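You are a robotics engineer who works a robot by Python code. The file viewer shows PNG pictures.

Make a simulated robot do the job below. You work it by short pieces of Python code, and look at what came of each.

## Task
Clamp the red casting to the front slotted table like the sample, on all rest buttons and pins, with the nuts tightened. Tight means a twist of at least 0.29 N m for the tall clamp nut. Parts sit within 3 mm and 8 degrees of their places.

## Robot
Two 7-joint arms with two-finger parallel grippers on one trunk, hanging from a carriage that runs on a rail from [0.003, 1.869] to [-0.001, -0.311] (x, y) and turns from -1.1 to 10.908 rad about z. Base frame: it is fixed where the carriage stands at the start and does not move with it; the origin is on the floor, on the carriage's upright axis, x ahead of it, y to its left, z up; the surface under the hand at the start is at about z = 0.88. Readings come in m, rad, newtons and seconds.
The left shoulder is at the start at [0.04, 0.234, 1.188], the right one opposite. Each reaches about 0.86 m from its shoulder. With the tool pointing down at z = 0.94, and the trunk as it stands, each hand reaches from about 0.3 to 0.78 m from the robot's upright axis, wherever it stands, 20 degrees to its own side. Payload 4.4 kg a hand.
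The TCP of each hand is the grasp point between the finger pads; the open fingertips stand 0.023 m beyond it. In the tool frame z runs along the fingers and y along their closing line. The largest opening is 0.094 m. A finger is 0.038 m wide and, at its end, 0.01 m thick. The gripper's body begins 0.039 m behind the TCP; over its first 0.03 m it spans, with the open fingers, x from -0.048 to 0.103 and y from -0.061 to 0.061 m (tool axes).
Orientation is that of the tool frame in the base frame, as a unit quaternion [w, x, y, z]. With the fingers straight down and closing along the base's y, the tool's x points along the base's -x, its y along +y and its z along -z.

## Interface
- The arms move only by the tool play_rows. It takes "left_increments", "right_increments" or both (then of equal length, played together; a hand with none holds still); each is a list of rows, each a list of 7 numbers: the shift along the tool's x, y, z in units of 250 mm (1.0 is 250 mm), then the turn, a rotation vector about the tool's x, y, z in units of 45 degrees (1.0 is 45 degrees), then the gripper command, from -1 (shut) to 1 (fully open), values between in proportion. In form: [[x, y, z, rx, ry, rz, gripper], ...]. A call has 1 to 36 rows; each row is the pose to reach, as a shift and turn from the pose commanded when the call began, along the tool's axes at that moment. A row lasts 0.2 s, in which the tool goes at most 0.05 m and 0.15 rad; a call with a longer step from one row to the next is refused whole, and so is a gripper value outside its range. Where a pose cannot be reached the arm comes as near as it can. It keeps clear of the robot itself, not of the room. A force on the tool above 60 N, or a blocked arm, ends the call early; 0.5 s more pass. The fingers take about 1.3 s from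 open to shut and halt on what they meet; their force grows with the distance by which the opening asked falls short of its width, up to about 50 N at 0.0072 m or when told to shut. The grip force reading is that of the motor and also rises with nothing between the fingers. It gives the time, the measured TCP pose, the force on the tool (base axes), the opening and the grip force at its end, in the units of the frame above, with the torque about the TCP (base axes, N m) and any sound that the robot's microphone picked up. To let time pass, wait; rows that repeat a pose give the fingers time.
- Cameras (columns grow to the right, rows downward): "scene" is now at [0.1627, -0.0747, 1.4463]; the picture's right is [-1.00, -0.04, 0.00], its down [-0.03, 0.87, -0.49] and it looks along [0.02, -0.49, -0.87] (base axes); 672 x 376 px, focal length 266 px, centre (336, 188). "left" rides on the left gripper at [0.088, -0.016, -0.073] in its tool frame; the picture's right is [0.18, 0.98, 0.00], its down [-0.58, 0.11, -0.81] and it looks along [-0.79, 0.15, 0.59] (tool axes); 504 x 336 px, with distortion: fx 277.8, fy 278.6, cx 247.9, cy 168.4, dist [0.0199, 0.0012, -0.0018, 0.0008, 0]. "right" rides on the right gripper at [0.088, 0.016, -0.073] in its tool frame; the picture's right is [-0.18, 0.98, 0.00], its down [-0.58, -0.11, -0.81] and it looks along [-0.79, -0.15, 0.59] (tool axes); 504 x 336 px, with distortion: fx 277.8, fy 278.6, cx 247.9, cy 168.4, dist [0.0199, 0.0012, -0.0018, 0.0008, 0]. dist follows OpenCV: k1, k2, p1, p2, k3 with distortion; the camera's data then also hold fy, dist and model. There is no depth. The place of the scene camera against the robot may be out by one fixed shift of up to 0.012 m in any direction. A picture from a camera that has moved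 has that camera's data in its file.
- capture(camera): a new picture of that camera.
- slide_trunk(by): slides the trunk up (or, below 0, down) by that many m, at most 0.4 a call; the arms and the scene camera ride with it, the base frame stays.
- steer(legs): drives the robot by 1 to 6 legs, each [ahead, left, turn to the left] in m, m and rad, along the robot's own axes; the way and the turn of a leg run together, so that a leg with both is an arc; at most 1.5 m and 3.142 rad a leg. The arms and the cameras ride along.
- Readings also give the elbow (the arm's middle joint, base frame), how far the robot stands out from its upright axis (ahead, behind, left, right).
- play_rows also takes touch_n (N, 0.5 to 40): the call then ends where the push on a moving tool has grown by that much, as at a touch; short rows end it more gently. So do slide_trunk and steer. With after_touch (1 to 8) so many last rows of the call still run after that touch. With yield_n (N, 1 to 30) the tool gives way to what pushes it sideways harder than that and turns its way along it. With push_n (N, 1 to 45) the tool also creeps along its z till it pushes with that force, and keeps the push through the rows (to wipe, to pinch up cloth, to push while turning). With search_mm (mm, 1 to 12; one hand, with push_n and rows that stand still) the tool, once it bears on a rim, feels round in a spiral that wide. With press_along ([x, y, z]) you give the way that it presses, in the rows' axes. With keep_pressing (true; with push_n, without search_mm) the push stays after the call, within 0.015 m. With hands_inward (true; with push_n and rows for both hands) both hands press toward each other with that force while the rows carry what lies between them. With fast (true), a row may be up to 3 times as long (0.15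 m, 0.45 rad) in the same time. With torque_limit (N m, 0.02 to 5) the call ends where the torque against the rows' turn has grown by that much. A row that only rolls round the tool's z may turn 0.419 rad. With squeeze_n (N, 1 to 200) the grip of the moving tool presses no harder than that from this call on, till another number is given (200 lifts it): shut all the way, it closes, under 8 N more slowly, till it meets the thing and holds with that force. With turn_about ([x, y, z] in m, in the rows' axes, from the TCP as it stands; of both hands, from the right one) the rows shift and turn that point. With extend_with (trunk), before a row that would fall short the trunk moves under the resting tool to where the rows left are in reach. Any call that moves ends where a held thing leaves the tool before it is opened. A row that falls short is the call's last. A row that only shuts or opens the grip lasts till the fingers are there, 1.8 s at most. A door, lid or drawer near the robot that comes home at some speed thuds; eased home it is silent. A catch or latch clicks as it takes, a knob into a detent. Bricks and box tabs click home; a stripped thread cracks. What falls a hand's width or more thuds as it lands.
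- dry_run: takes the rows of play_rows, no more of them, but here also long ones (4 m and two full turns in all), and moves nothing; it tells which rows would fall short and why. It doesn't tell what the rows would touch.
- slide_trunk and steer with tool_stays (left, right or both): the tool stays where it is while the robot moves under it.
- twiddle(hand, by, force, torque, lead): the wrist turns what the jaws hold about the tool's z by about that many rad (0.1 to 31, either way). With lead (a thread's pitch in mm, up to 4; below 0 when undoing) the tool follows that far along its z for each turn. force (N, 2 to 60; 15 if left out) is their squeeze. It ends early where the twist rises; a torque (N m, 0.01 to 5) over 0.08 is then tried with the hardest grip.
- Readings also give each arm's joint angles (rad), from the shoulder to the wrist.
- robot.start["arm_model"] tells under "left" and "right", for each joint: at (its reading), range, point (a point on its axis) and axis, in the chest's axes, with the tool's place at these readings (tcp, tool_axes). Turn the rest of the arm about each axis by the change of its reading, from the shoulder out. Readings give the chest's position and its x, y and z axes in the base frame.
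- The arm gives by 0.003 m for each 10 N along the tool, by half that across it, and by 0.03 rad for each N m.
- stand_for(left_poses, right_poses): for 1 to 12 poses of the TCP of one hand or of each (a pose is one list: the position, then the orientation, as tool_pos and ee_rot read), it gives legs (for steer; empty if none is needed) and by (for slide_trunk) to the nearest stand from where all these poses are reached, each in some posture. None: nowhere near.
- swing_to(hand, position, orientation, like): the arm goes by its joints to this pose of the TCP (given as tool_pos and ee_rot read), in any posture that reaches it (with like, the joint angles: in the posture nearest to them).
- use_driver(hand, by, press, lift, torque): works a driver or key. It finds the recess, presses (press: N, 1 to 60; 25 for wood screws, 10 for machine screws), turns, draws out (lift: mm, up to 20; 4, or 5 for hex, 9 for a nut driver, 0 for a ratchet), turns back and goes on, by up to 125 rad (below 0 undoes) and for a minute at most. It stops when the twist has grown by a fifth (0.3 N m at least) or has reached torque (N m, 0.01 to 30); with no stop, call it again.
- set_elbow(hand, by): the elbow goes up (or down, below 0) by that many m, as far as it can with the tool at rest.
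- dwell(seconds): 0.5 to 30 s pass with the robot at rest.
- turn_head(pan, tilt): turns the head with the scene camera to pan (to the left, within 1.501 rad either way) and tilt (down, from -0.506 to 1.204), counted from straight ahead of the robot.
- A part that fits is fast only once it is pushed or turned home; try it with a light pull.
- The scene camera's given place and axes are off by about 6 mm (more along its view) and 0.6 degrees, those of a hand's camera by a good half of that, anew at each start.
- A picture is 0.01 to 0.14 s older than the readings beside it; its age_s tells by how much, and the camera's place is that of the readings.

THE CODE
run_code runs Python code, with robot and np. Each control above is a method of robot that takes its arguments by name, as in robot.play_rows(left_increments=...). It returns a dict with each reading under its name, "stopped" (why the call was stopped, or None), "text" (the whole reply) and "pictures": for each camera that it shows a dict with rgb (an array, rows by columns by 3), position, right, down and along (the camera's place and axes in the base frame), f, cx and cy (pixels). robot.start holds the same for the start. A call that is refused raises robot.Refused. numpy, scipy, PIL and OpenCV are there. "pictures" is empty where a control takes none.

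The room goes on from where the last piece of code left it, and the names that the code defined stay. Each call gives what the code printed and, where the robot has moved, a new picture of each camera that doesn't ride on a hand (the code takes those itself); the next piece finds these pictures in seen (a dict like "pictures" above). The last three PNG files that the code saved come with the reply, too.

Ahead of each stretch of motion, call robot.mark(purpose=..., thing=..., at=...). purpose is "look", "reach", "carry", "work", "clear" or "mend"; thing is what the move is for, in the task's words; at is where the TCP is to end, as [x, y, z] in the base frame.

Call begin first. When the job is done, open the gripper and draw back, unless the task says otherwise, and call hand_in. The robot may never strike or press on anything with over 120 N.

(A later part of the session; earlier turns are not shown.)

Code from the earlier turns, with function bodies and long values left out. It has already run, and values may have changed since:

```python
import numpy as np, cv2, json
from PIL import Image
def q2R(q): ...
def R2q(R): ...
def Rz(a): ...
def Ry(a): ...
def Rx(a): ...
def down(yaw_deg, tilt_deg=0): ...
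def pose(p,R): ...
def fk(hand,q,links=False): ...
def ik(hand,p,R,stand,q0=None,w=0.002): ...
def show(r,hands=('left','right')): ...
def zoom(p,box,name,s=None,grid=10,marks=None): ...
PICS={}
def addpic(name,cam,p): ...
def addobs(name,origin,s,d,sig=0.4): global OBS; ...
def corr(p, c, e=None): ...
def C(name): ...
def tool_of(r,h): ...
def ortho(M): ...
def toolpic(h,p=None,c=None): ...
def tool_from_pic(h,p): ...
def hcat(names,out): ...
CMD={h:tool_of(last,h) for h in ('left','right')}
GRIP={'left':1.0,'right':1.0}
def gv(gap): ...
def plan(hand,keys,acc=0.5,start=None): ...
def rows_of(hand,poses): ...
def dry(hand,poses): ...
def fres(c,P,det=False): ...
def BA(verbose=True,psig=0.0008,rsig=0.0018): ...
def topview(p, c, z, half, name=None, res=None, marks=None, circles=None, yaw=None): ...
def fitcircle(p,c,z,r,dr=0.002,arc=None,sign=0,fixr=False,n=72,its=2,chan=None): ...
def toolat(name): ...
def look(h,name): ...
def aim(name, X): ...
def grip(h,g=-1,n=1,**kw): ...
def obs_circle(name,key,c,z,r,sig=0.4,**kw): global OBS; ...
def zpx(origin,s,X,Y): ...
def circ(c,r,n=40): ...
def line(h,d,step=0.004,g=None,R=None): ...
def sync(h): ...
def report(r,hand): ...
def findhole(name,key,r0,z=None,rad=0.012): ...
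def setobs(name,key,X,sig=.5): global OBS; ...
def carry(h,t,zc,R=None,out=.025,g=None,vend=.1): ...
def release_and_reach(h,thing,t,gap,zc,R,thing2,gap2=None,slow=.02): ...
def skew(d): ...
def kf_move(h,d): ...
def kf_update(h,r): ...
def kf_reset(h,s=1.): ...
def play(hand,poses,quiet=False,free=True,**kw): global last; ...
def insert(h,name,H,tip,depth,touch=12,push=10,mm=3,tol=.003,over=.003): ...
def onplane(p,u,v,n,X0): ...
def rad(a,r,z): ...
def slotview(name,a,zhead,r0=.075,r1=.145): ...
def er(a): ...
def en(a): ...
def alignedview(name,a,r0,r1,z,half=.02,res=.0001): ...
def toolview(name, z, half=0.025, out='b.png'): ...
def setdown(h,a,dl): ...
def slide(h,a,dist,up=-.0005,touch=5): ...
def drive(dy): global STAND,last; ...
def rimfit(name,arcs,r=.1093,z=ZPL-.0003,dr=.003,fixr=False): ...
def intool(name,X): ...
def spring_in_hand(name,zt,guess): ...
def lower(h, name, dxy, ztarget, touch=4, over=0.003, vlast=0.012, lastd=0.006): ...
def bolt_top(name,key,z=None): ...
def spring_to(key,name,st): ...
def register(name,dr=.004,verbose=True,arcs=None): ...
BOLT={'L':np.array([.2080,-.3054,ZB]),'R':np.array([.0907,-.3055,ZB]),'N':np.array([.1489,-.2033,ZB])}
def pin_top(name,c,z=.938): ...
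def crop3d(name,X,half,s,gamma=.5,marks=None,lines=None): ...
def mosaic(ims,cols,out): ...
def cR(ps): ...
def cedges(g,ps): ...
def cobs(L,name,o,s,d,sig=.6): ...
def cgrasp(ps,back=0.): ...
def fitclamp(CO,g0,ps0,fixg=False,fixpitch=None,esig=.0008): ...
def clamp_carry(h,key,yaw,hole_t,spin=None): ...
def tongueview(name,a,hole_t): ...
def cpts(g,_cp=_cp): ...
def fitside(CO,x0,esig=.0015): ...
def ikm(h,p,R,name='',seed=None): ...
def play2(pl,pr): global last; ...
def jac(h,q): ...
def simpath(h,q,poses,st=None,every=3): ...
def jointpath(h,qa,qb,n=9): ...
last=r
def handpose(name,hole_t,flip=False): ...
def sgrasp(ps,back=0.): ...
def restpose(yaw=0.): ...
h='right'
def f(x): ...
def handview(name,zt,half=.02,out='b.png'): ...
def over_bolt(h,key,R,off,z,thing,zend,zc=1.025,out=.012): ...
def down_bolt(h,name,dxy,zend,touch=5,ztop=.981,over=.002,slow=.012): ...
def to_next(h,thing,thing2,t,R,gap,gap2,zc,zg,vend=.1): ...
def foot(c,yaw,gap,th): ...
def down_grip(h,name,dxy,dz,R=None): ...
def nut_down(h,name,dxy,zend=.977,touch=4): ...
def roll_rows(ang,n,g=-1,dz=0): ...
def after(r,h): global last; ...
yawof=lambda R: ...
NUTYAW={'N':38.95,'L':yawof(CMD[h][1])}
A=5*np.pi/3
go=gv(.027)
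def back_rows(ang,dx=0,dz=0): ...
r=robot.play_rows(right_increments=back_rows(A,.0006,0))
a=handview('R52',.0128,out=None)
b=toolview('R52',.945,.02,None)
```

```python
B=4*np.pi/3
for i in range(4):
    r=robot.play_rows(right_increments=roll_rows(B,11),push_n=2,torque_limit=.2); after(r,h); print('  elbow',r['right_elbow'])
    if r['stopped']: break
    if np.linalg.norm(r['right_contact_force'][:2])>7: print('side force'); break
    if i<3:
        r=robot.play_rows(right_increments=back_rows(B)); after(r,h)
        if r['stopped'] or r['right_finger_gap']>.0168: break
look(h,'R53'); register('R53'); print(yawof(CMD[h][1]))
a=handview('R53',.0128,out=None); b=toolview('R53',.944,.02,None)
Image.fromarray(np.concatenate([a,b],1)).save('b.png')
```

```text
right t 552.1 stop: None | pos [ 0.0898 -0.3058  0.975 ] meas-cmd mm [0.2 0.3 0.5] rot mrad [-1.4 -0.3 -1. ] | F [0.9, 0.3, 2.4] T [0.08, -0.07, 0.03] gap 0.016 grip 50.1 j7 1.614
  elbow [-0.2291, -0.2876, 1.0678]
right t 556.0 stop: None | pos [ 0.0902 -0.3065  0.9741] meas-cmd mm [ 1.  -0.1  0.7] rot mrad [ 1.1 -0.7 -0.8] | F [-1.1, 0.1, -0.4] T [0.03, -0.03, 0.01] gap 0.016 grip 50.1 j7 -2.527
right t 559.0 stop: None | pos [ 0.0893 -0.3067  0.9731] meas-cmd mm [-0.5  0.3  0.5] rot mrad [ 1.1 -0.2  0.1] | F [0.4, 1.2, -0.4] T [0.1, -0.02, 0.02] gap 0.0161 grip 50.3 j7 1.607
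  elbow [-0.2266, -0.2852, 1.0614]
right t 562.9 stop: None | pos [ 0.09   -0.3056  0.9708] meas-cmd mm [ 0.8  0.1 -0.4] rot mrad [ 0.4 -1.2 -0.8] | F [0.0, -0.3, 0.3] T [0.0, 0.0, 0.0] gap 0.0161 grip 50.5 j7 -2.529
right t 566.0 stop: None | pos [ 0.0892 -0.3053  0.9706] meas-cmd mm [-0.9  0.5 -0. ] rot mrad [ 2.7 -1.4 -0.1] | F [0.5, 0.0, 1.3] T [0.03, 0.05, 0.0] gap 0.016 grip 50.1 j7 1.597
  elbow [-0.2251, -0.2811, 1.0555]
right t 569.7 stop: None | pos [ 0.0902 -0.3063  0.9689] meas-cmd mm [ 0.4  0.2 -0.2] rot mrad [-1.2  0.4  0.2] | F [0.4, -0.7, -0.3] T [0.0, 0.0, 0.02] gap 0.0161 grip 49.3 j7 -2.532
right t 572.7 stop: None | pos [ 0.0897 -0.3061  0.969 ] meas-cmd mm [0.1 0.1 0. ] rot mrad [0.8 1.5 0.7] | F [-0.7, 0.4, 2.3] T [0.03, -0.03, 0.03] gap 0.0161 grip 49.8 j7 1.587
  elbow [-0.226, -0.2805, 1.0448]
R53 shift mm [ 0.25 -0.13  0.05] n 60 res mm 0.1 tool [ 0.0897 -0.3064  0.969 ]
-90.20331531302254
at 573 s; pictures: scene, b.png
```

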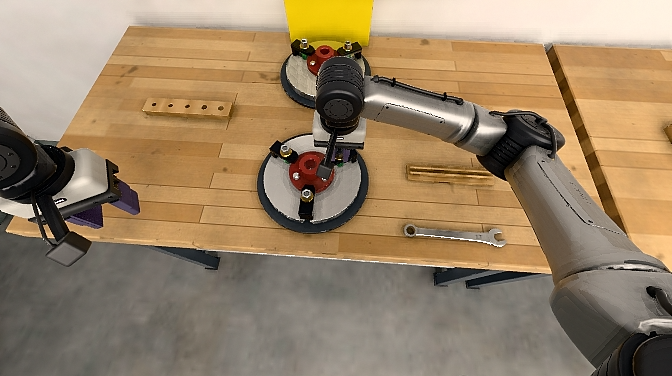

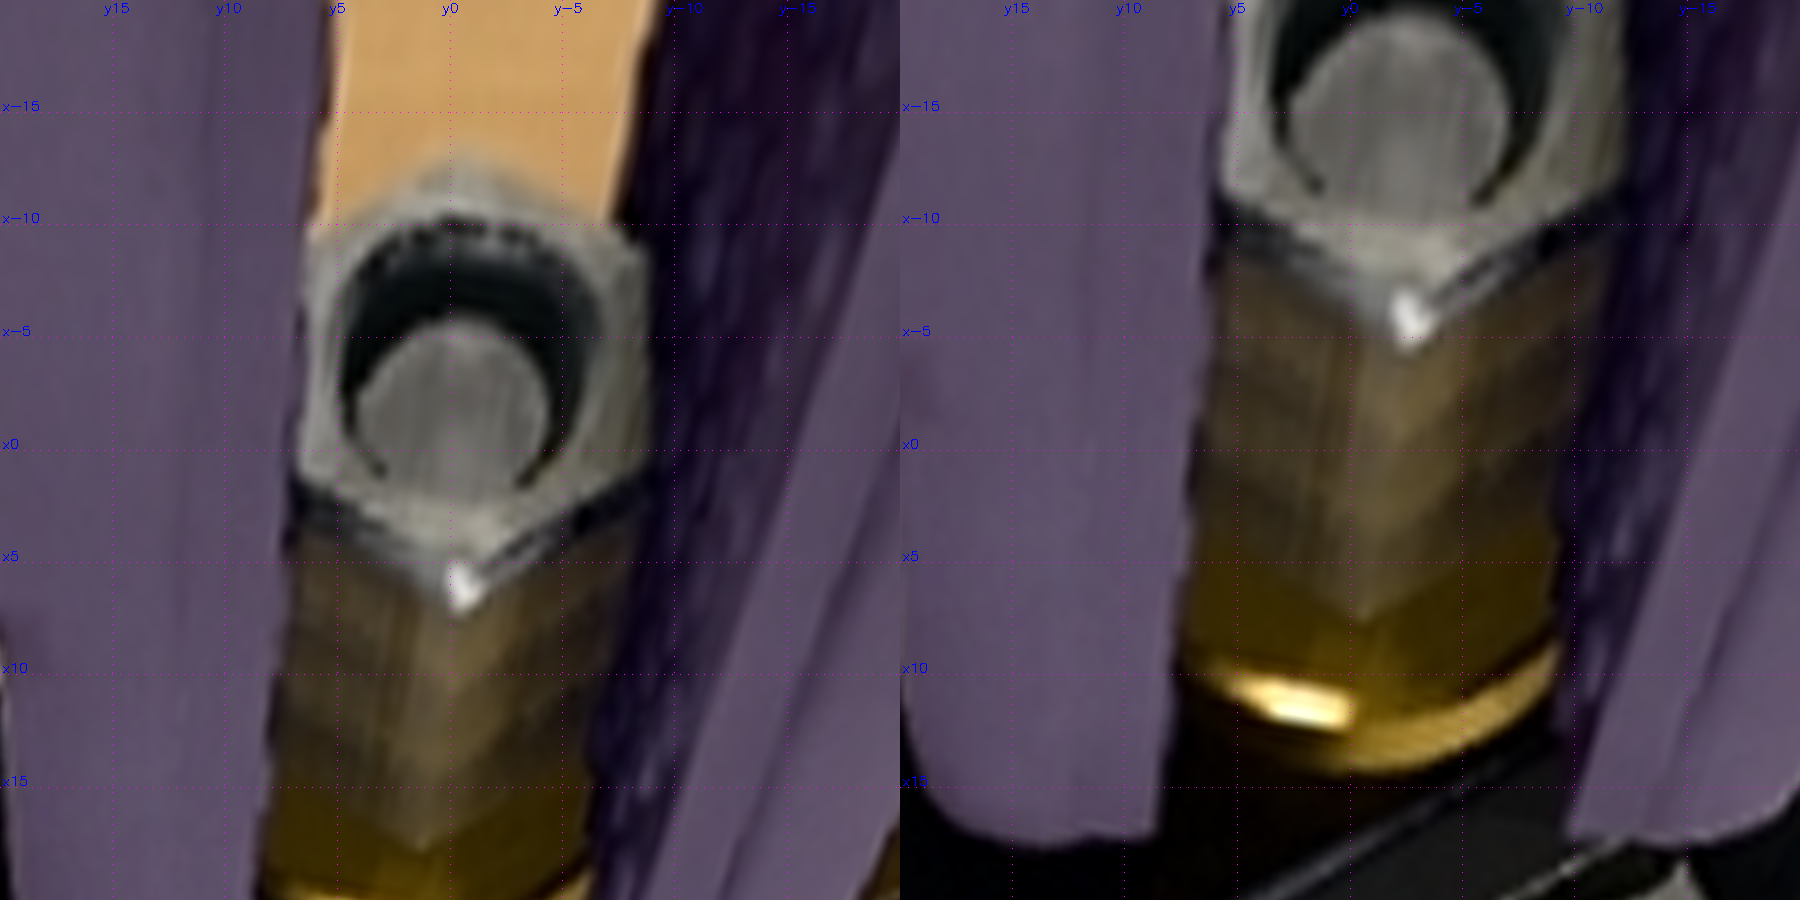

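```python
r=robot.play_rows(right_increments=back_rows(B,0,-.0035)); after(r,h)
assert not r['stopped'] and r['right_finger_gap']<.0168
y0=yawof(CMD[h][1])
angs=np.cumsum([.38]*5+[.25,.15]+[.1]*26)
rows=[[0,0,0,0,0,float(a/(np.pi/4)),-1] for a in angs]
r=robot.play_rows(right_increments=rows,torque_limit=.5); after(r,h); print(r['stopped'],'turned',np.radians((y0-yawof(CMD[h][1]))%360),r['right_elbow'])
look(h,'R54'); register('R54'); print(yawof(CMD[h][1]))
a=handview('R54',.0128,out=None); b=toolview('R54',.944,.02,None)
Image.fromarray(np.concatenate([a,b],1)).save('b.png')
```

```text
right t 576.8 stop: None | pos [ 0.0909 -0.3068  0.9732] meas-cmd mm [0.4 0.2 0.2] rot mrad [0.6 0.8 0.1] | F [-0.1, -1.2, 0.6] T [-0.01, -0.01, 0.0] gap 0.0161 grip 49.9 j7 -2.527
right t 584.9 stop: stopped in row 31 (right hand): the torque grew by the amount asked; the commanded pose is now the measured one | pos [ 0.0908 -0.3065  0.9727] meas-cmd mm [-0.3 -0.2  0.8] rot mrad [ 1.1  1.3 -1. ] | F [2.9, 0.2, -0.5] T [-0.01, 0.01, -0.23] gap 0.0161 grip 50.3 j7 1.906
stopped in row 31 (right hand): the torque grew by the amount asked; the commanded pose is now the measured one turned 4.468384454660062 [-0.233, -0.2923, 1.0815]
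R54 shift mm [-1.61  0.03  0.67] n 65 res mm 0.07 tool [ 0.0897 -0.3061  0.9718]
-106.04032695834971
at 585 s; pictures: scene, b.png
```

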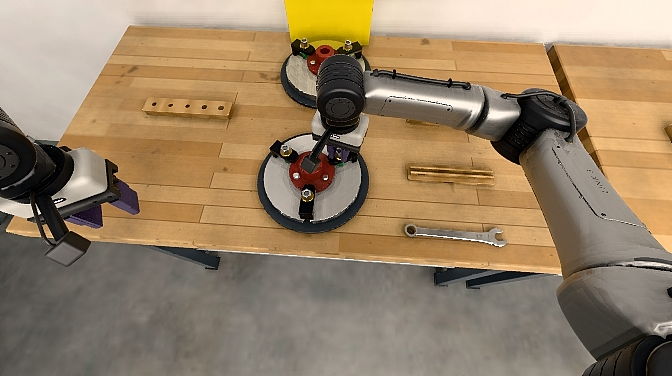

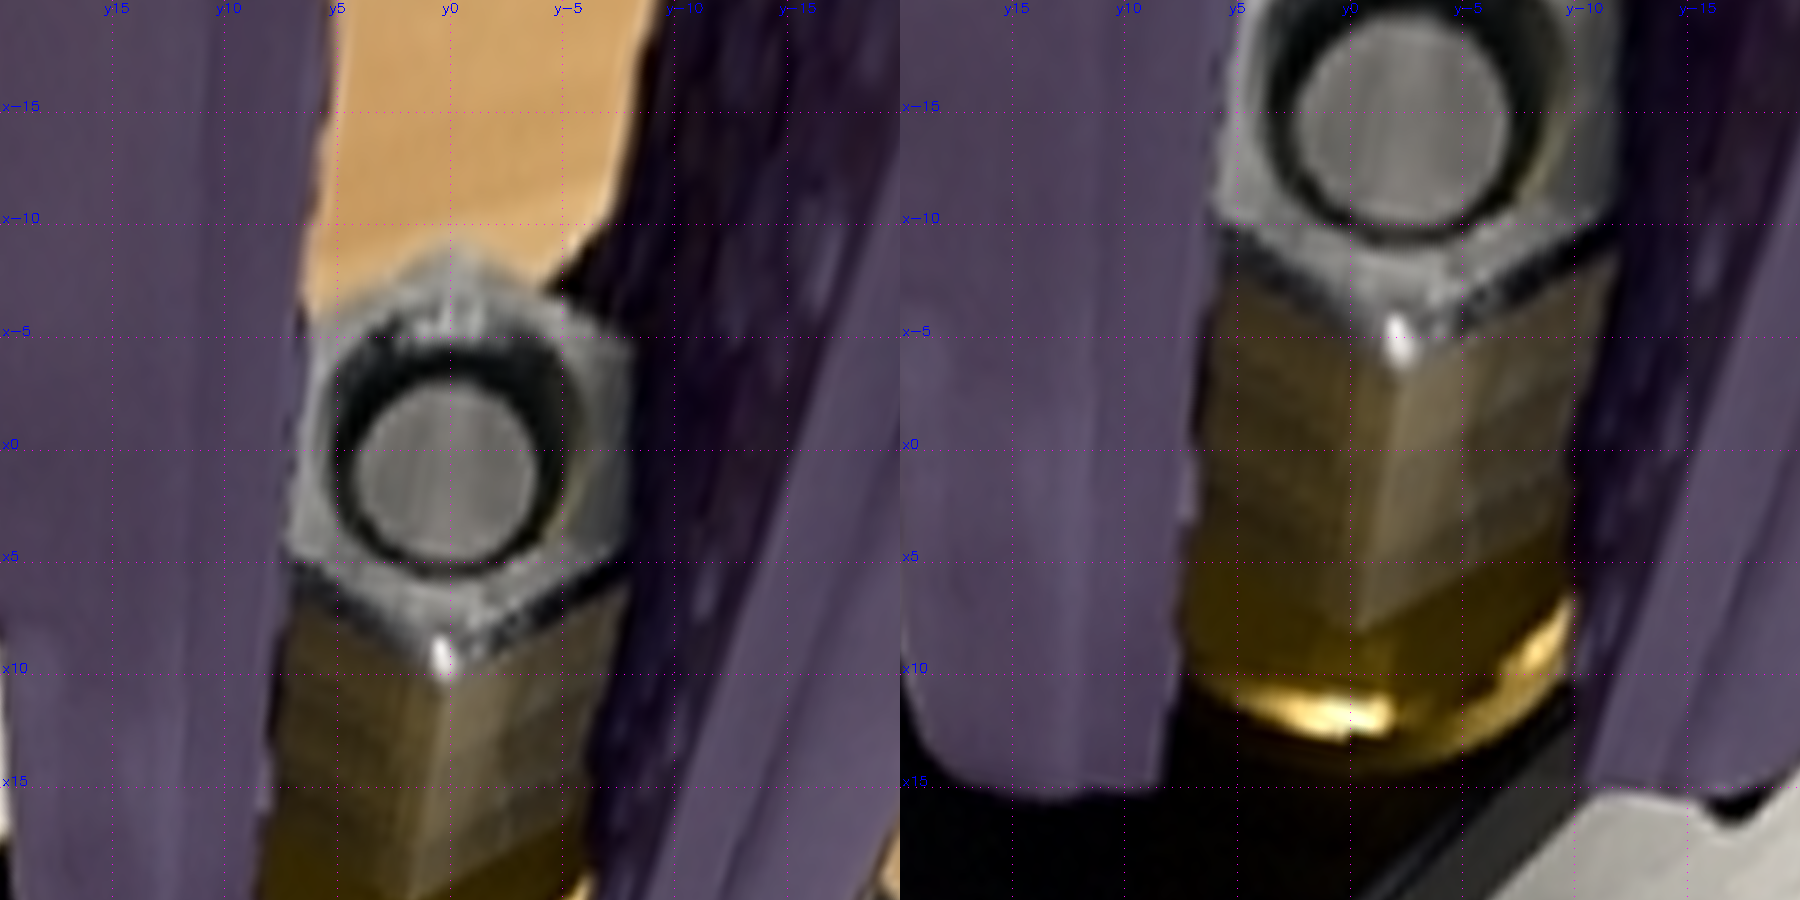

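```python
def nudge(a,n=2):
    rows=[[0,0,0,0,0,float(a*min(i+1,n)/n/(np.pi/4)),-1] for i in range(n+1)]
    y0=yawof(CMD[h][1]); r=robot.play_rows(right_increments=rows); after(r,h)
    print('   asked',a,'turned',round(np.radians((y0-yawof(CMD[h][1])+180)%360-180),3),'twist',r['right_wrist_torque'][2]); return r
r=nudge(.05)
```

```text
right t 585.5 stop: None | pos [ 0.0908 -0.3065  0.9727] meas-cmd mm [-0.5  0.3  0.2] rot mrad [0.6 0.3 0.4] | F [1.1, 0.8, -0.1] T [0.07, 0.02, 0.35] gap 0.0164 grip 50.0 j7 1.932
   asked 0.05 turned 0.027 twist 0.35
at 586 s; pictures: scene
```

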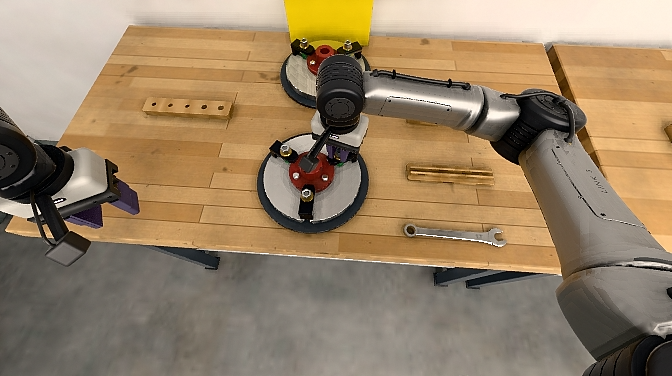

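```python
r=nudge(.04)
look(h,'R55'); register('R55')
a=toolview('R54',.958,.02,None); b=toolview('R55',.958,.02,None)
Image.fromarray(np.concatenate([a,b],1)).save('b.png')
```

```text
right t 586.2 stop: None | pos [ 0.0909 -0.3064  0.9727] meas-cmd mm [ 0.1 -0.5  0.2] rot mrad [-0.8 -1.   0.6] | F [2.9, 0.0, 0.6] T [0.03, 0.07, 0.42] gap 0.0164 grip 50.2 j7 1.963
   asked 0.04 turned 0.032 twist 0.42
R55 shift mm [-0.54 -0.43 -0.16] n 63 res mm 0.05 tool [ 0.0902 -0.3059  0.9722]
at 586 s; pictures: scene, b.png
```

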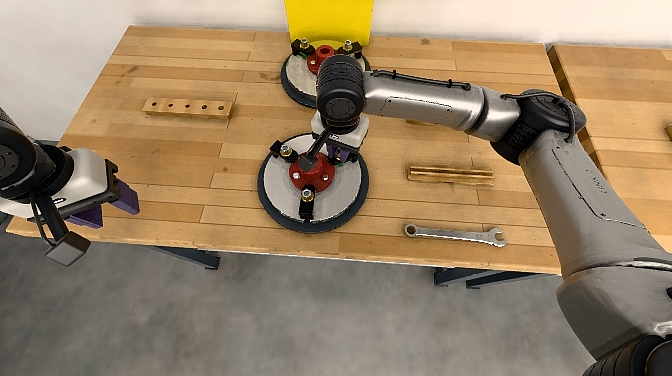

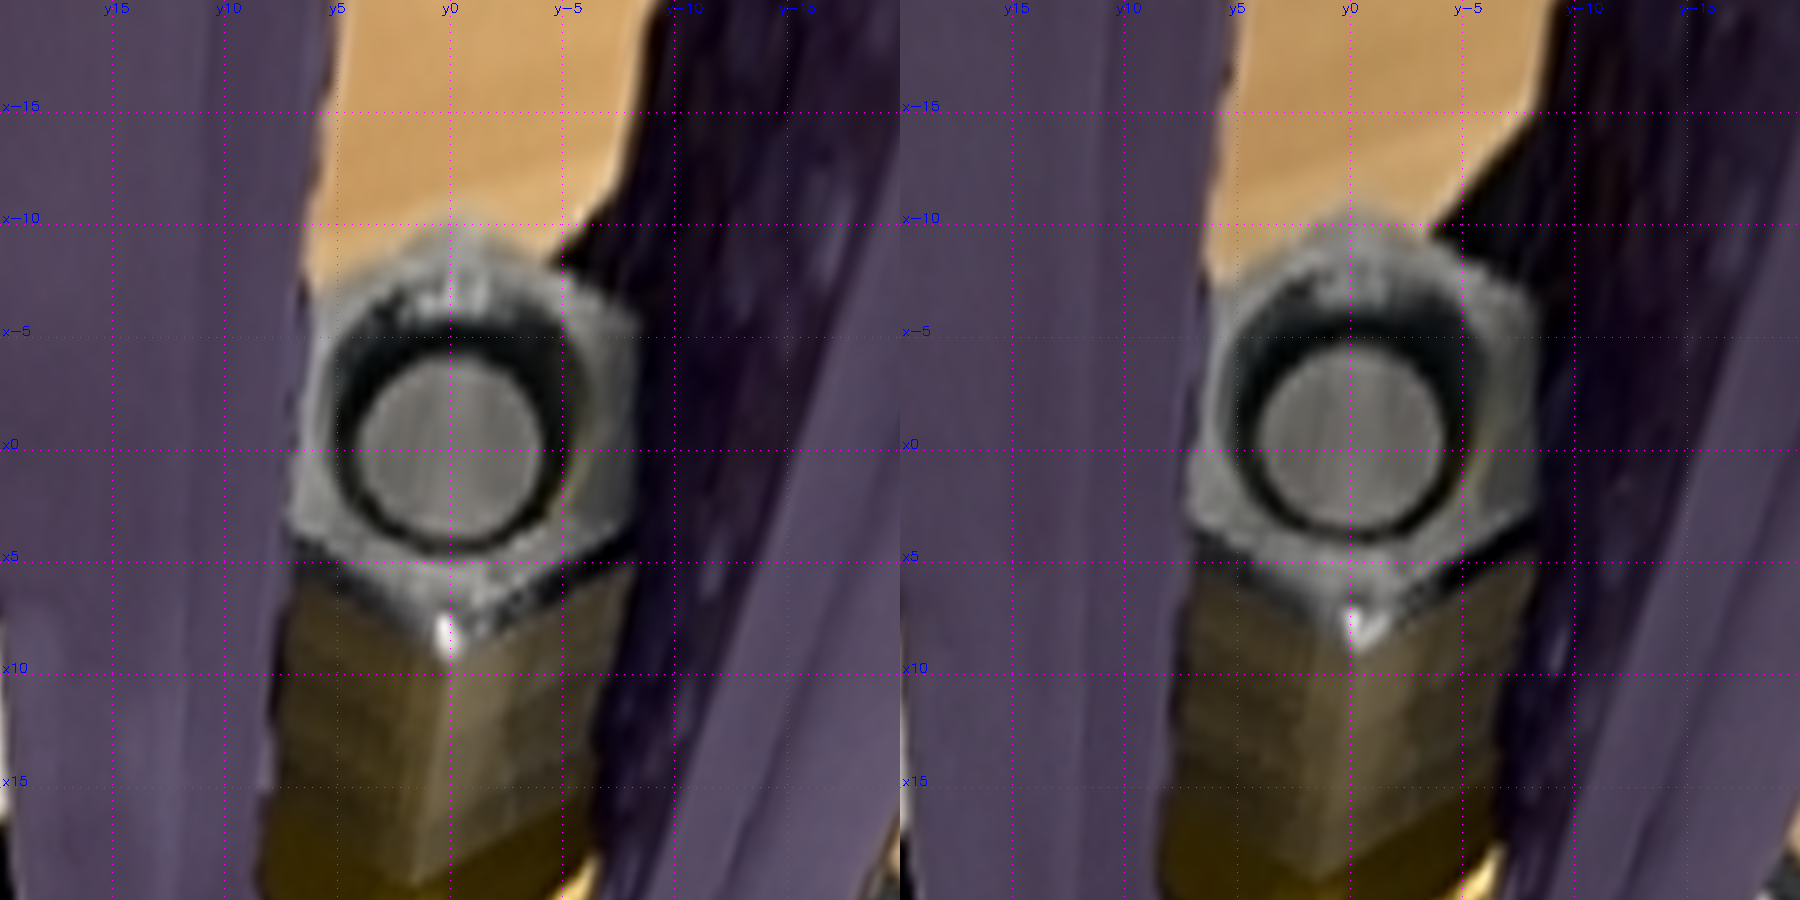

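```python
r=nudge(.08,3)
```

```text
right t 587.2 stop: None | pos [ 0.0909 -0.3065  0.9727] meas-cmd mm [0.4 0.3 0.4] rot mrad [0.7 0.2 0.3] | F [1.9, 1.1, 2.7] T [-0.02, 0.03, 0.48] gap 0.0164 grip 49.8 j7 2.047
   asked 0.08 turned 0.086 twist 0.48
at 587 s; pictures: scene
```

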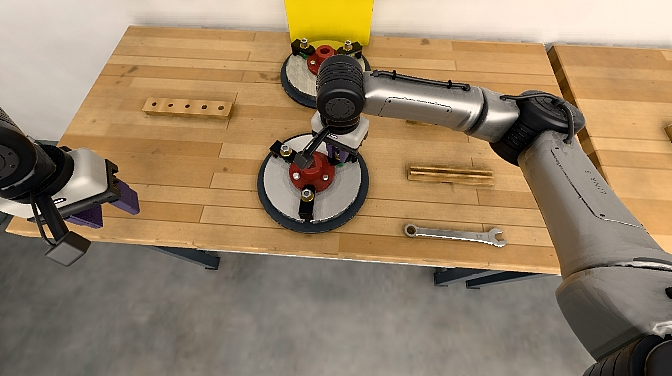

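```python
GRIP[h]=-1
def to_nut(key,xy,yaw):
    p0=CMD[h][0]; R=down(yaw); t=np.r_[xy,.972]
    robot.mark(purpose='clear',thing='nut',at=[float(p0[0]),float(p0[1]),1.0])
    r=robot.play_rows(right_increments=[[0,0,0,0,0,0,gv(.030)]]); after(r,h); GRIP[h]=gv(.030); p0=CMD[h][0]
    ps=plan(h,[dict(p=[p0[0],p0[1],1.003],v=.12,r=.014),dict(p=[t[0],t[1],1.003],R=R,r=.014),dict(p=t,v=.07)])
    d=dry(h,ps); assert 'every row' in d['text']
    robot.mark(purpose='reach',thing='nut',at=[float(x) for x in t])
    return play(h,ps)
r=to_nut('N',(.1494,-.2035),-81); print(r['right_elbow'])
look(h,'R56'); register('R56')
a=toolview('R56',.958,.02,None); b=toolview('R56',.9435,.02,None)
Image.fromarray(np.concatenate([a,b],1)).save('b.png')
Image.fromarray(cv2.resize(PICS['R56'][1]['rgb'],None,fx=2,fy=2,interpolation=cv2.INTER_CUBIC)).save('a.png')
```

```text
right t 588.1 stop: None | pos [ 0.0889 -0.3054  0.9714] meas-cmd mm [-1.2  0.5  0.3] rot mrad [ 2.  -0.9 -1. ] | F [0.5, 0.3, -0.4] T [0.01, 0.01, -0.01] gap 0.0301 grip 0.1 j7 2.058
  + right_mean force [1.09, 0.52, 1.24]
dry 10 every row is in reach
right t 590.5 stop: None | pos [ 0.1496 -0.2037  0.9729] meas-cmd mm [ 0.2 -0.2  0.9] rot mrad [-1.7  4.1 -4.2] | F [0.3, -0.7, 1.3] T [0.0, 0.04, 0.01] gap 0.0301 grip 0.0 j7 1.81
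[-0.1587, -0.3004, 1.0974]
R56 shift mm [-0.21 -0.25  0.5 ] n 110 res mm 0.09 tool [ 0.15   -0.2039  0.973 ]
at 590 s; pictures: scene, b.png, a.png
```

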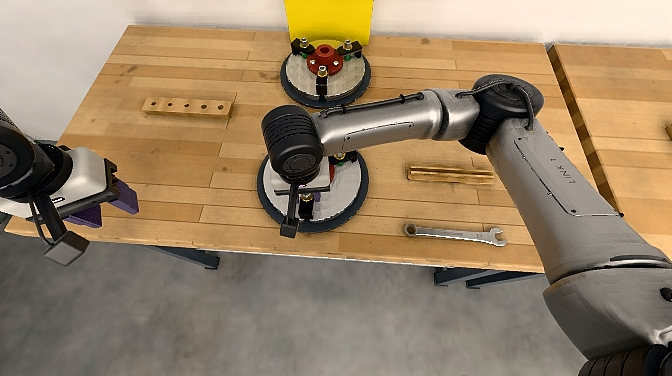

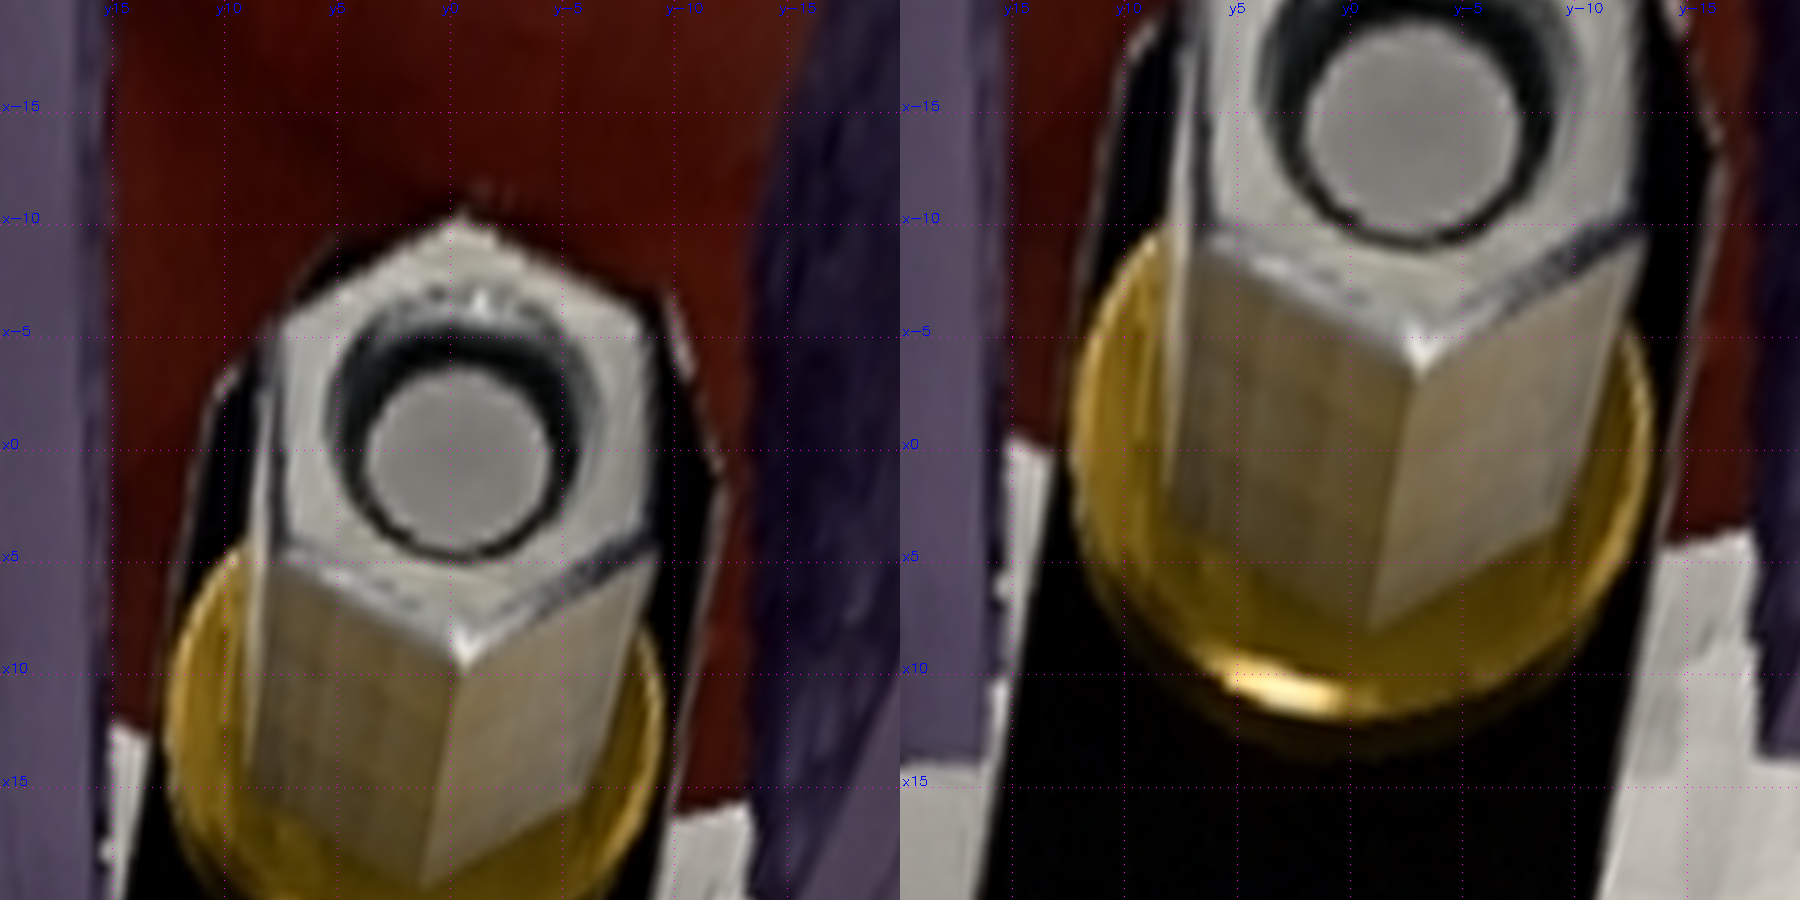

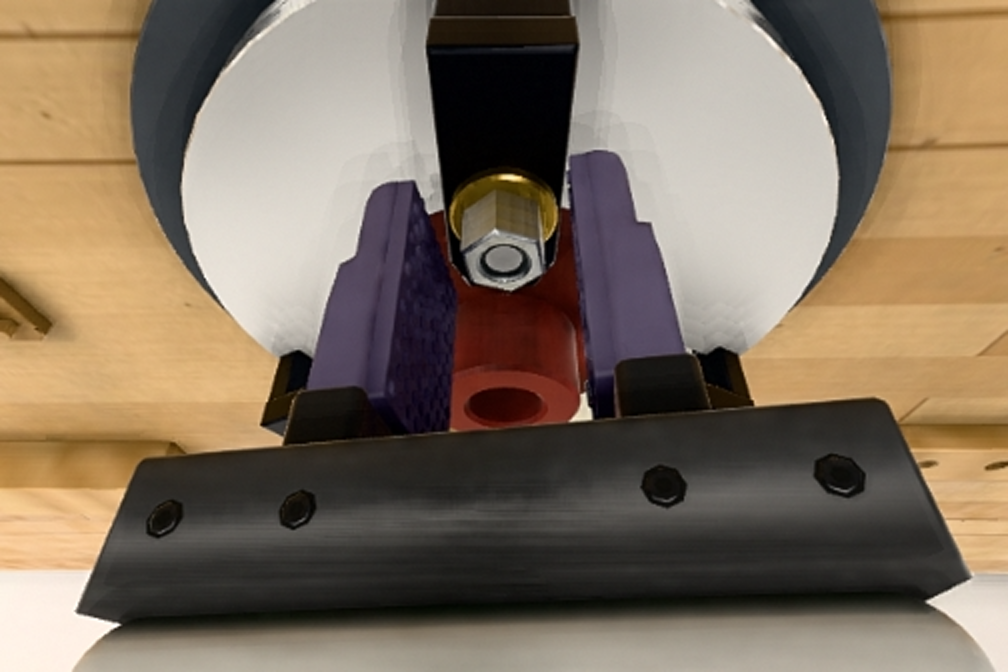

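```python
def tighten(key,a,n):
    robot.mark(purpose='work',thing='nut',at=[float(x) for x in CMD[h][0]])
    r=robot.play_rows(right_increments=[[0,0,0,0,0,0,-1]]); after(r,h); GRIP[h]=-1
    assert r['right_finger_gap']<.0168
    rows=[[0,0,0,0,0,float(a*min(i+1,n)/n/(np.pi/4)),-1] for i in range(n+1)]
    y0=yawof(CMD[h][1]); r=robot.play_rows(right_increments=rows,torque_limit=.85); after(r,h)
    print('   asked',a,'turned',round(np.radians((y0-yawof(CMD[h][1])+180)%360-180),3),'twist',r['right_wrist_torque'][2]); return r
r=tighten('N',.35,6)
```

```text
right t 591.2 stop: None | pos [ 0.1494 -0.2037  0.9728] meas-cmd mm [-0.3 -0.   0.2] rot mrad [ 0.5 -1.3 -2.5] | F [-0.7, -0.9, 0.7] T [-0.01, 0.04, 0.01] gap 0.0163 grip 50.1 j7 1.81
  + right_mean force [-0.05, -0.01, 0.06]
right t 593.2 stop: None | pos [ 0.1501 -0.2037  0.9718] meas-cmd mm [ 0.2  0.2 -0.6] rot mrad [ 0.3 -1.   0.8] | F [0.3, -1.1, 0.0] T [0.0, 0.03, 0.13] gap 0.0162 grip 50.2 j7 2.147
   asked 0.35 turned 0.343 twist 0.13
at 593 s; pictures: scene
```

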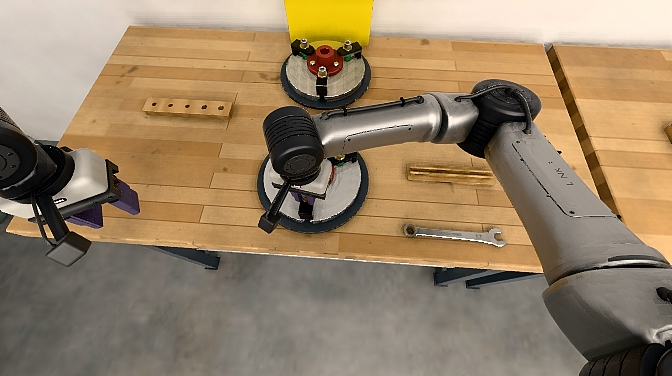

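```python
def turn_on(a,n):
    rows=[[0,0,0,0,0,float(a*min(i+1,n)/n/(np.pi/4)),-1] for i in range(n+1)]
    y0=yawof(CMD[h][1]); r=robot.play_rows(right_increments=rows,torque_limit=.7); after(r,h)
    print('   asked',a,'turned',round(np.radians((y0-yawof(CMD[h][1])+180)%360-180),3),'twist',r['right_wrist_torque'][2],r['right_elbow']); return r
r=turn_on(.4,6)
look(h,'R57'); register('R57')
a=toolview('R57',.958,.02,None); b=toolview('R57',.9435,.02,None)
Image.fromarray(np.concatenate([a,b],1)).save('b.png')
Image.fromarray(cv2.resize(PICS['R57'][1]['rgb'],None,fx=2,fy=2,interpolation=cv2.INTER_CUBIC)).save('a.png')
```

```text
right t 594.8 stop: None | pos [ 0.1498 -0.2036  0.9718] meas-cmd mm [ 0.1  0.6 -0.4] rot mrad [-0.  -0.5  0.5] | F [0.3, -3.1, -2.8] T [0.0, -0.01, 0.37] gap 0.0162 grip 50.1 j7 2.536
   asked 0.4 turned 0.396 twist 0.37 [-0.1601, -0.2978, 1.0818]
R57 shift mm [-1.18  0.94 -0.81] n 59 res mm 0.1 tool [ 0.1483 -0.2039  0.9719]
at 595 s; pictures: scene, b.png, a.png
```

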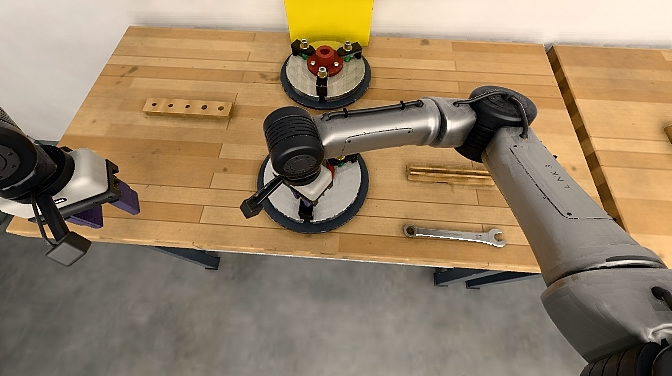

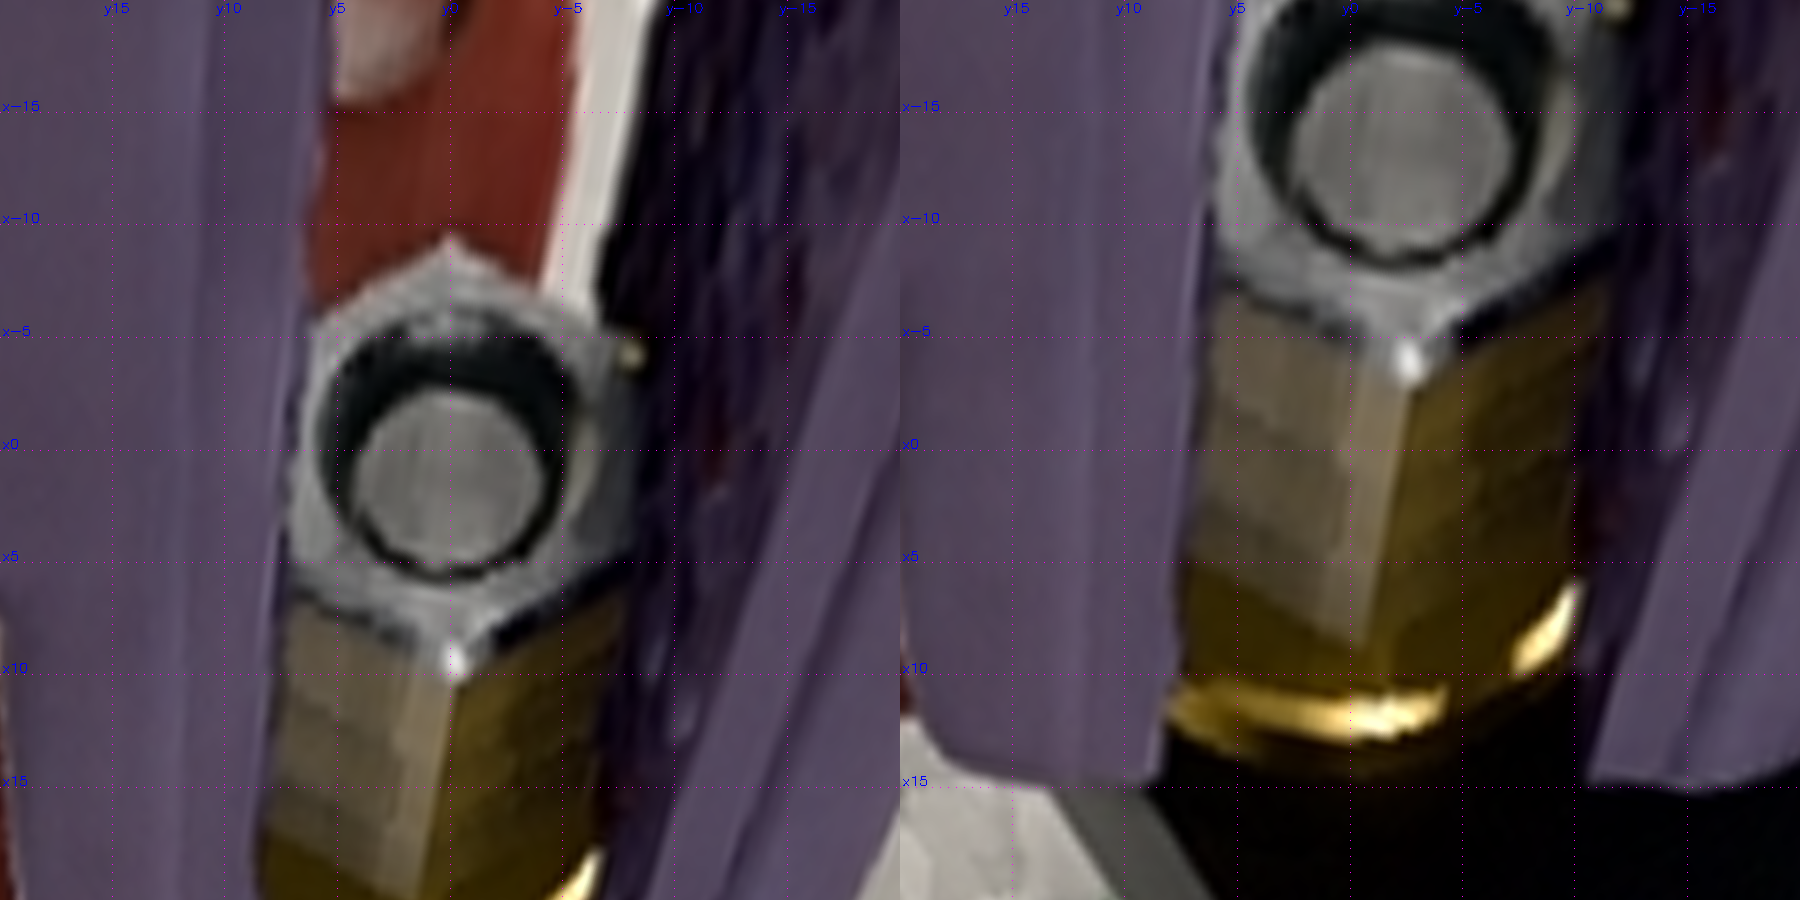

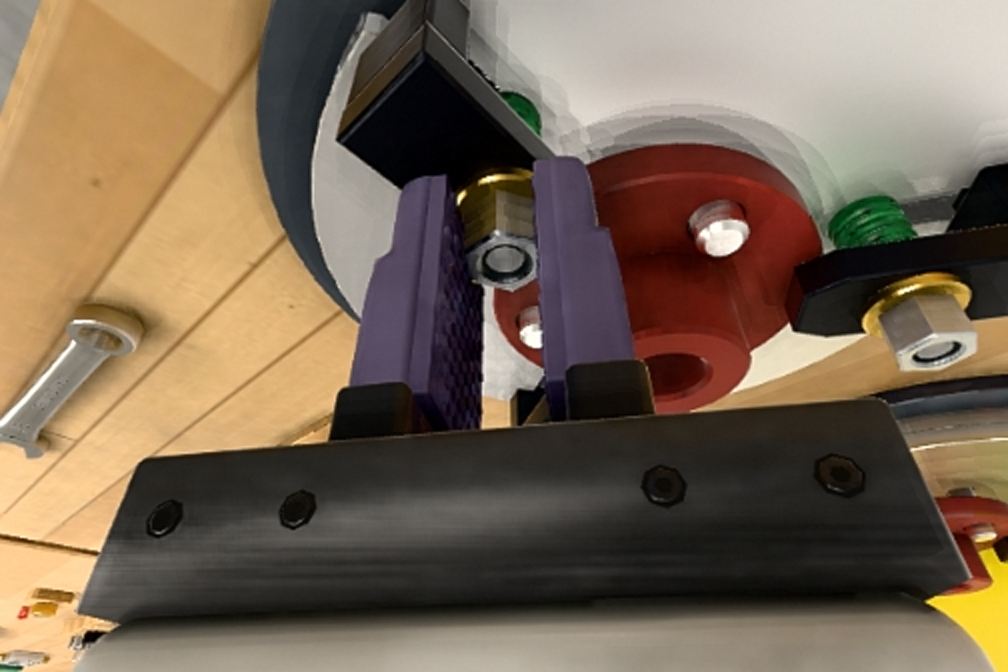

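```python
r=turn_on(.27,4); NUTYAW['N']=yawof(CMD[h][1]); print(NUTYAW)
```

```text
right t 596.0 stop: None | pos [ 0.1497 -0.2035  0.9718] meas-cmd mm [ 0.2  0.9 -0.1] rot mrad [-0.8 -0.9 -0.7] | F [0.4, -1.9, 0.1] T [-0.02, -0.08, 0.43] gap 0.0162 grip 50.6 j7 2.8
   asked 0.27 turned 0.267 twist 0.43 [-0.1622, -0.2959, 1.0794]
{'N': np.float64(-138.74057407170898), 'L': np.float64(80.73109851602499)}
at 596 s; pictures: scene
```

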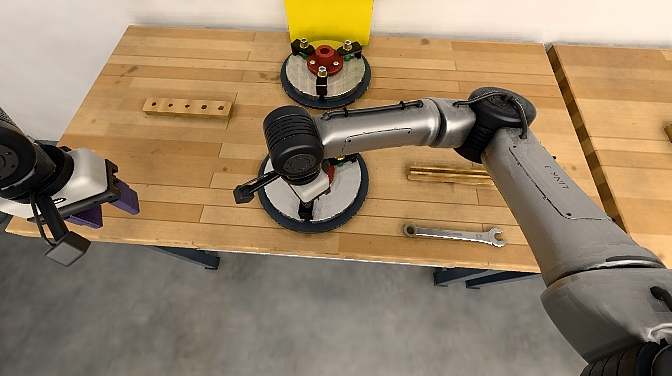

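```python
r=to_nut('L',(.2084,-.3058),-39.3); print(r['right_elbow'])
look(h,'R58'); register('R58')
a=toolview('R58',.958,.02,None); b=toolview('R58',.9435,.02,None)
Image.fromarray(np.concatenate([a,b],1)).save('b.png')
Image.fromarray(cv2.resize(PICS['R58'][1]['rgb'],None,fx=2,fy=2,interpolation=cv2.INTER_CUBIC)).save('a.png')
```

```text
right t 597.4 stop: None | pos [ 0.1497 -0.2035  0.9717] meas-cmd mm [-0.3  0.3 -0.5] rot mrad [-1.7 -1.9 -0.5] | F [0.4, 0.0, 0.3] T [-0.01, 0.0, 0.0] gap 0.0303 grip 0.0 j7 2.812
  + right_mean force [-0.13, -0.05, -1.15]
dry 18 every row is in reach
right t 601.5 stop: None | pos [ 0.2064 -0.3051  0.974 ] meas-cmd mm [-2.   0.7  2. ] rot mrad [ 0.7  1.9 -3.8] | F [-0.5, 0.1, -0.3] T [0.0, 0.01, -0.01] gap 0.0303 grip 0.0 j7 0.77
[-0.1184, -0.3017, 1.1285]
R58 shift mm [-1.14 -1.21  1.07] n 63 res mm 0.1 tool [ 0.2061 -0.3053  0.9741]
at 601 s; pictures: scene, b.png, a.png
```

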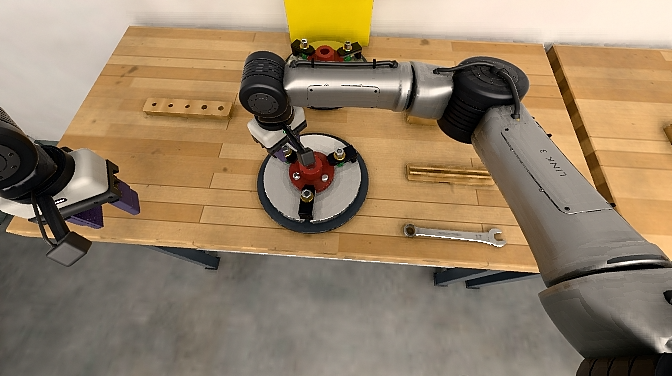

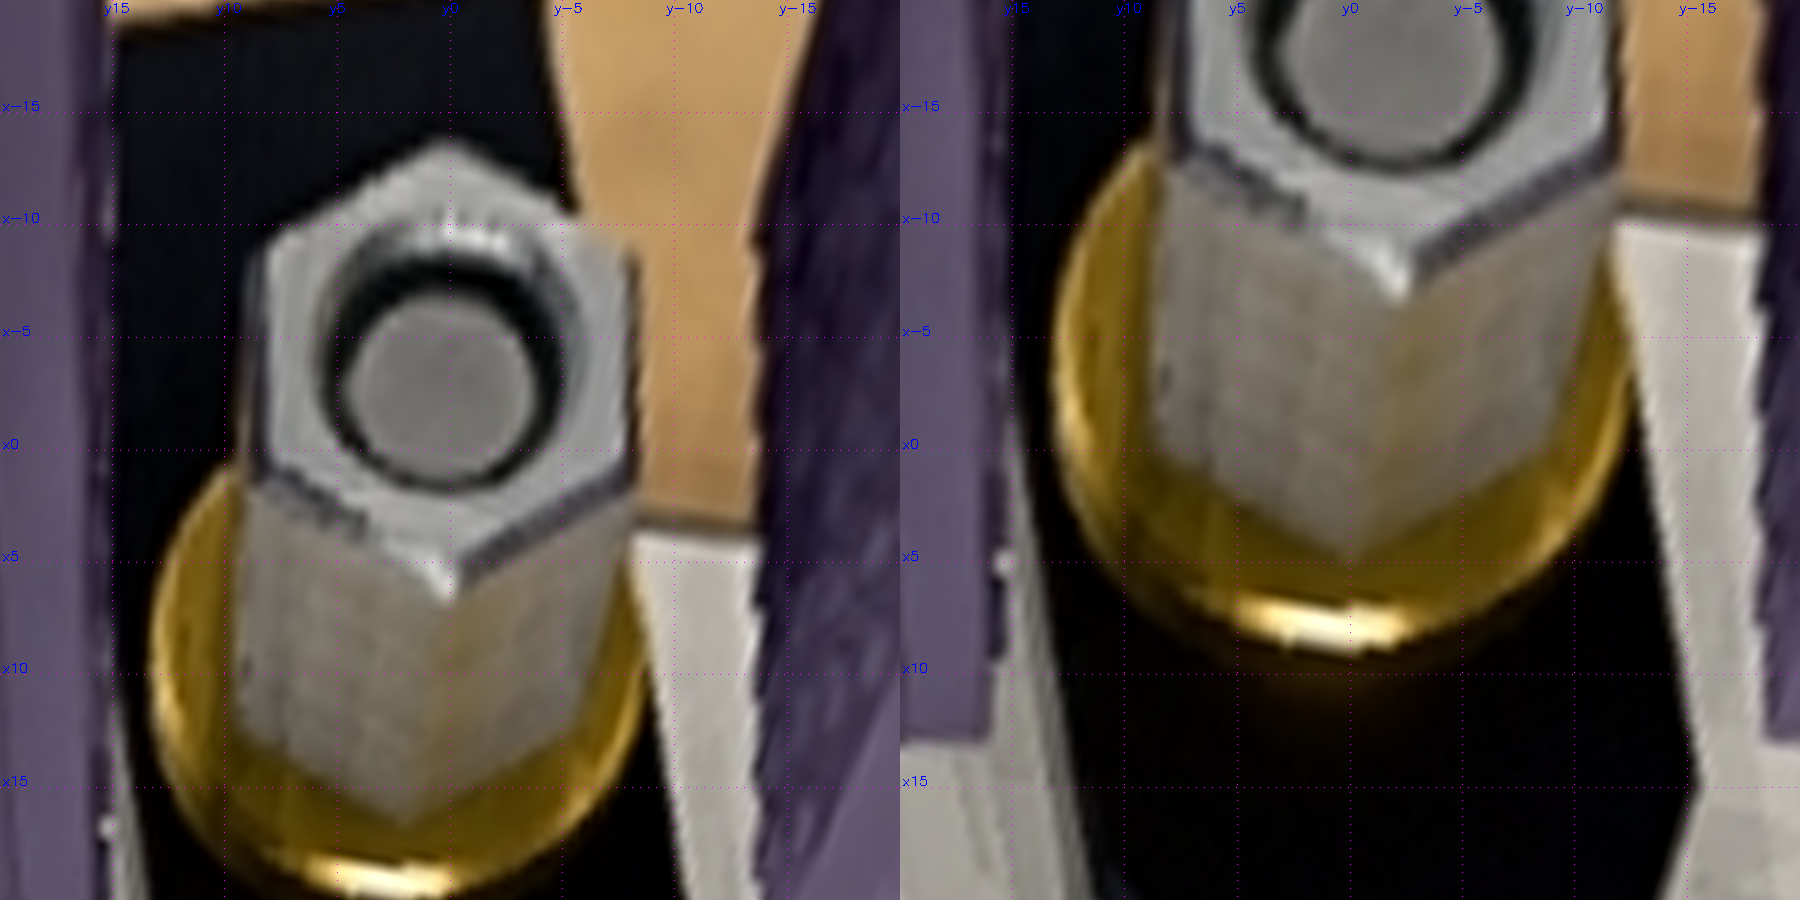

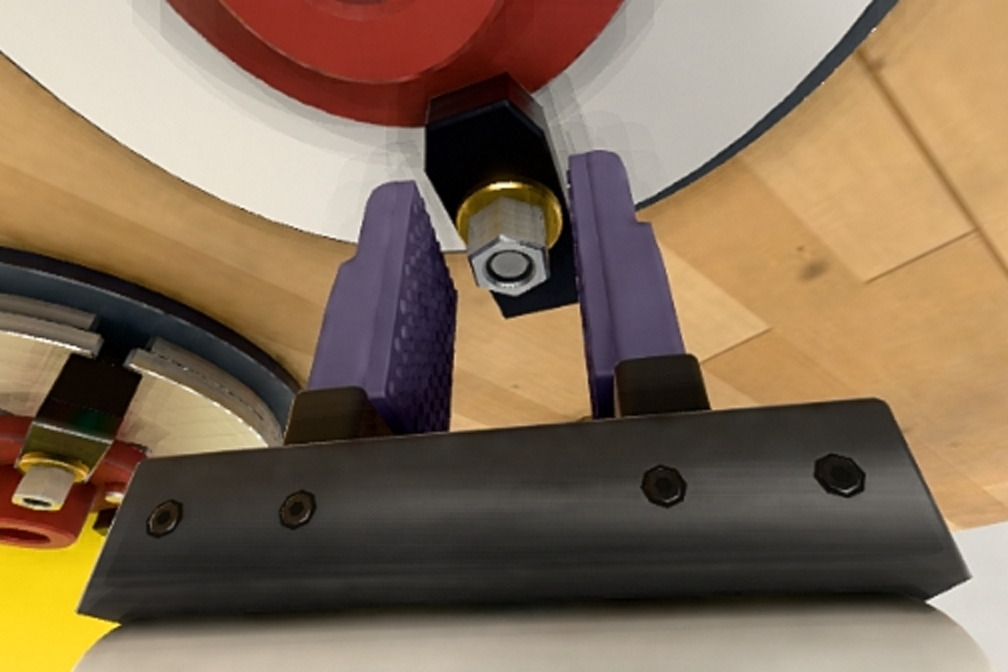

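```python
r=robot.play_rows(right_increments=[[-.0026/.25,.0003/.25,.0015/.25,0,0,0,gv(.024)]]); after(r,h)
r=tighten('L',.35,6)
```

```text
right t 602.3 stop: None | pos [ 0.2087 -0.3061  0.9728] meas-cmd mm [-0.3  0.5  0.4] rot mrad [-0.2  0.1  0.5] | F [0.4, 0.7, 0.0] T [0.01, 0.03, 0.03] gap 0.024 grip 0.1 j7 0.764
right t 603.1 stop: None | pos [ 0.2089 -0.3058  0.9728] meas-cmd mm [-0.4  0.5  0.4] rot mrad [-0.3  0.5  0.3] | F [1.0, 1.9, 0.6] T [0.0, -0.01, 0.01] gap 0.0162 grip 50.7 j7 0.764
  + right_mean force [0.46, 0.37, -0.08]
right t 604.6 stop: None | pos [ 0.2089 -0.306   0.9728] meas-cmd mm [-0.1  0.4  0.2] rot mrad [ 1.2 -0.3 -1. ] | F [-3.2, 2.0, 0.6] T [0.0, -0.05, 0.31] gap 0.0163 grip 50.1 j7 1.096
   asked 0.35 turned 0.336 twist 0.31
at 605 s; pictures: scene
```

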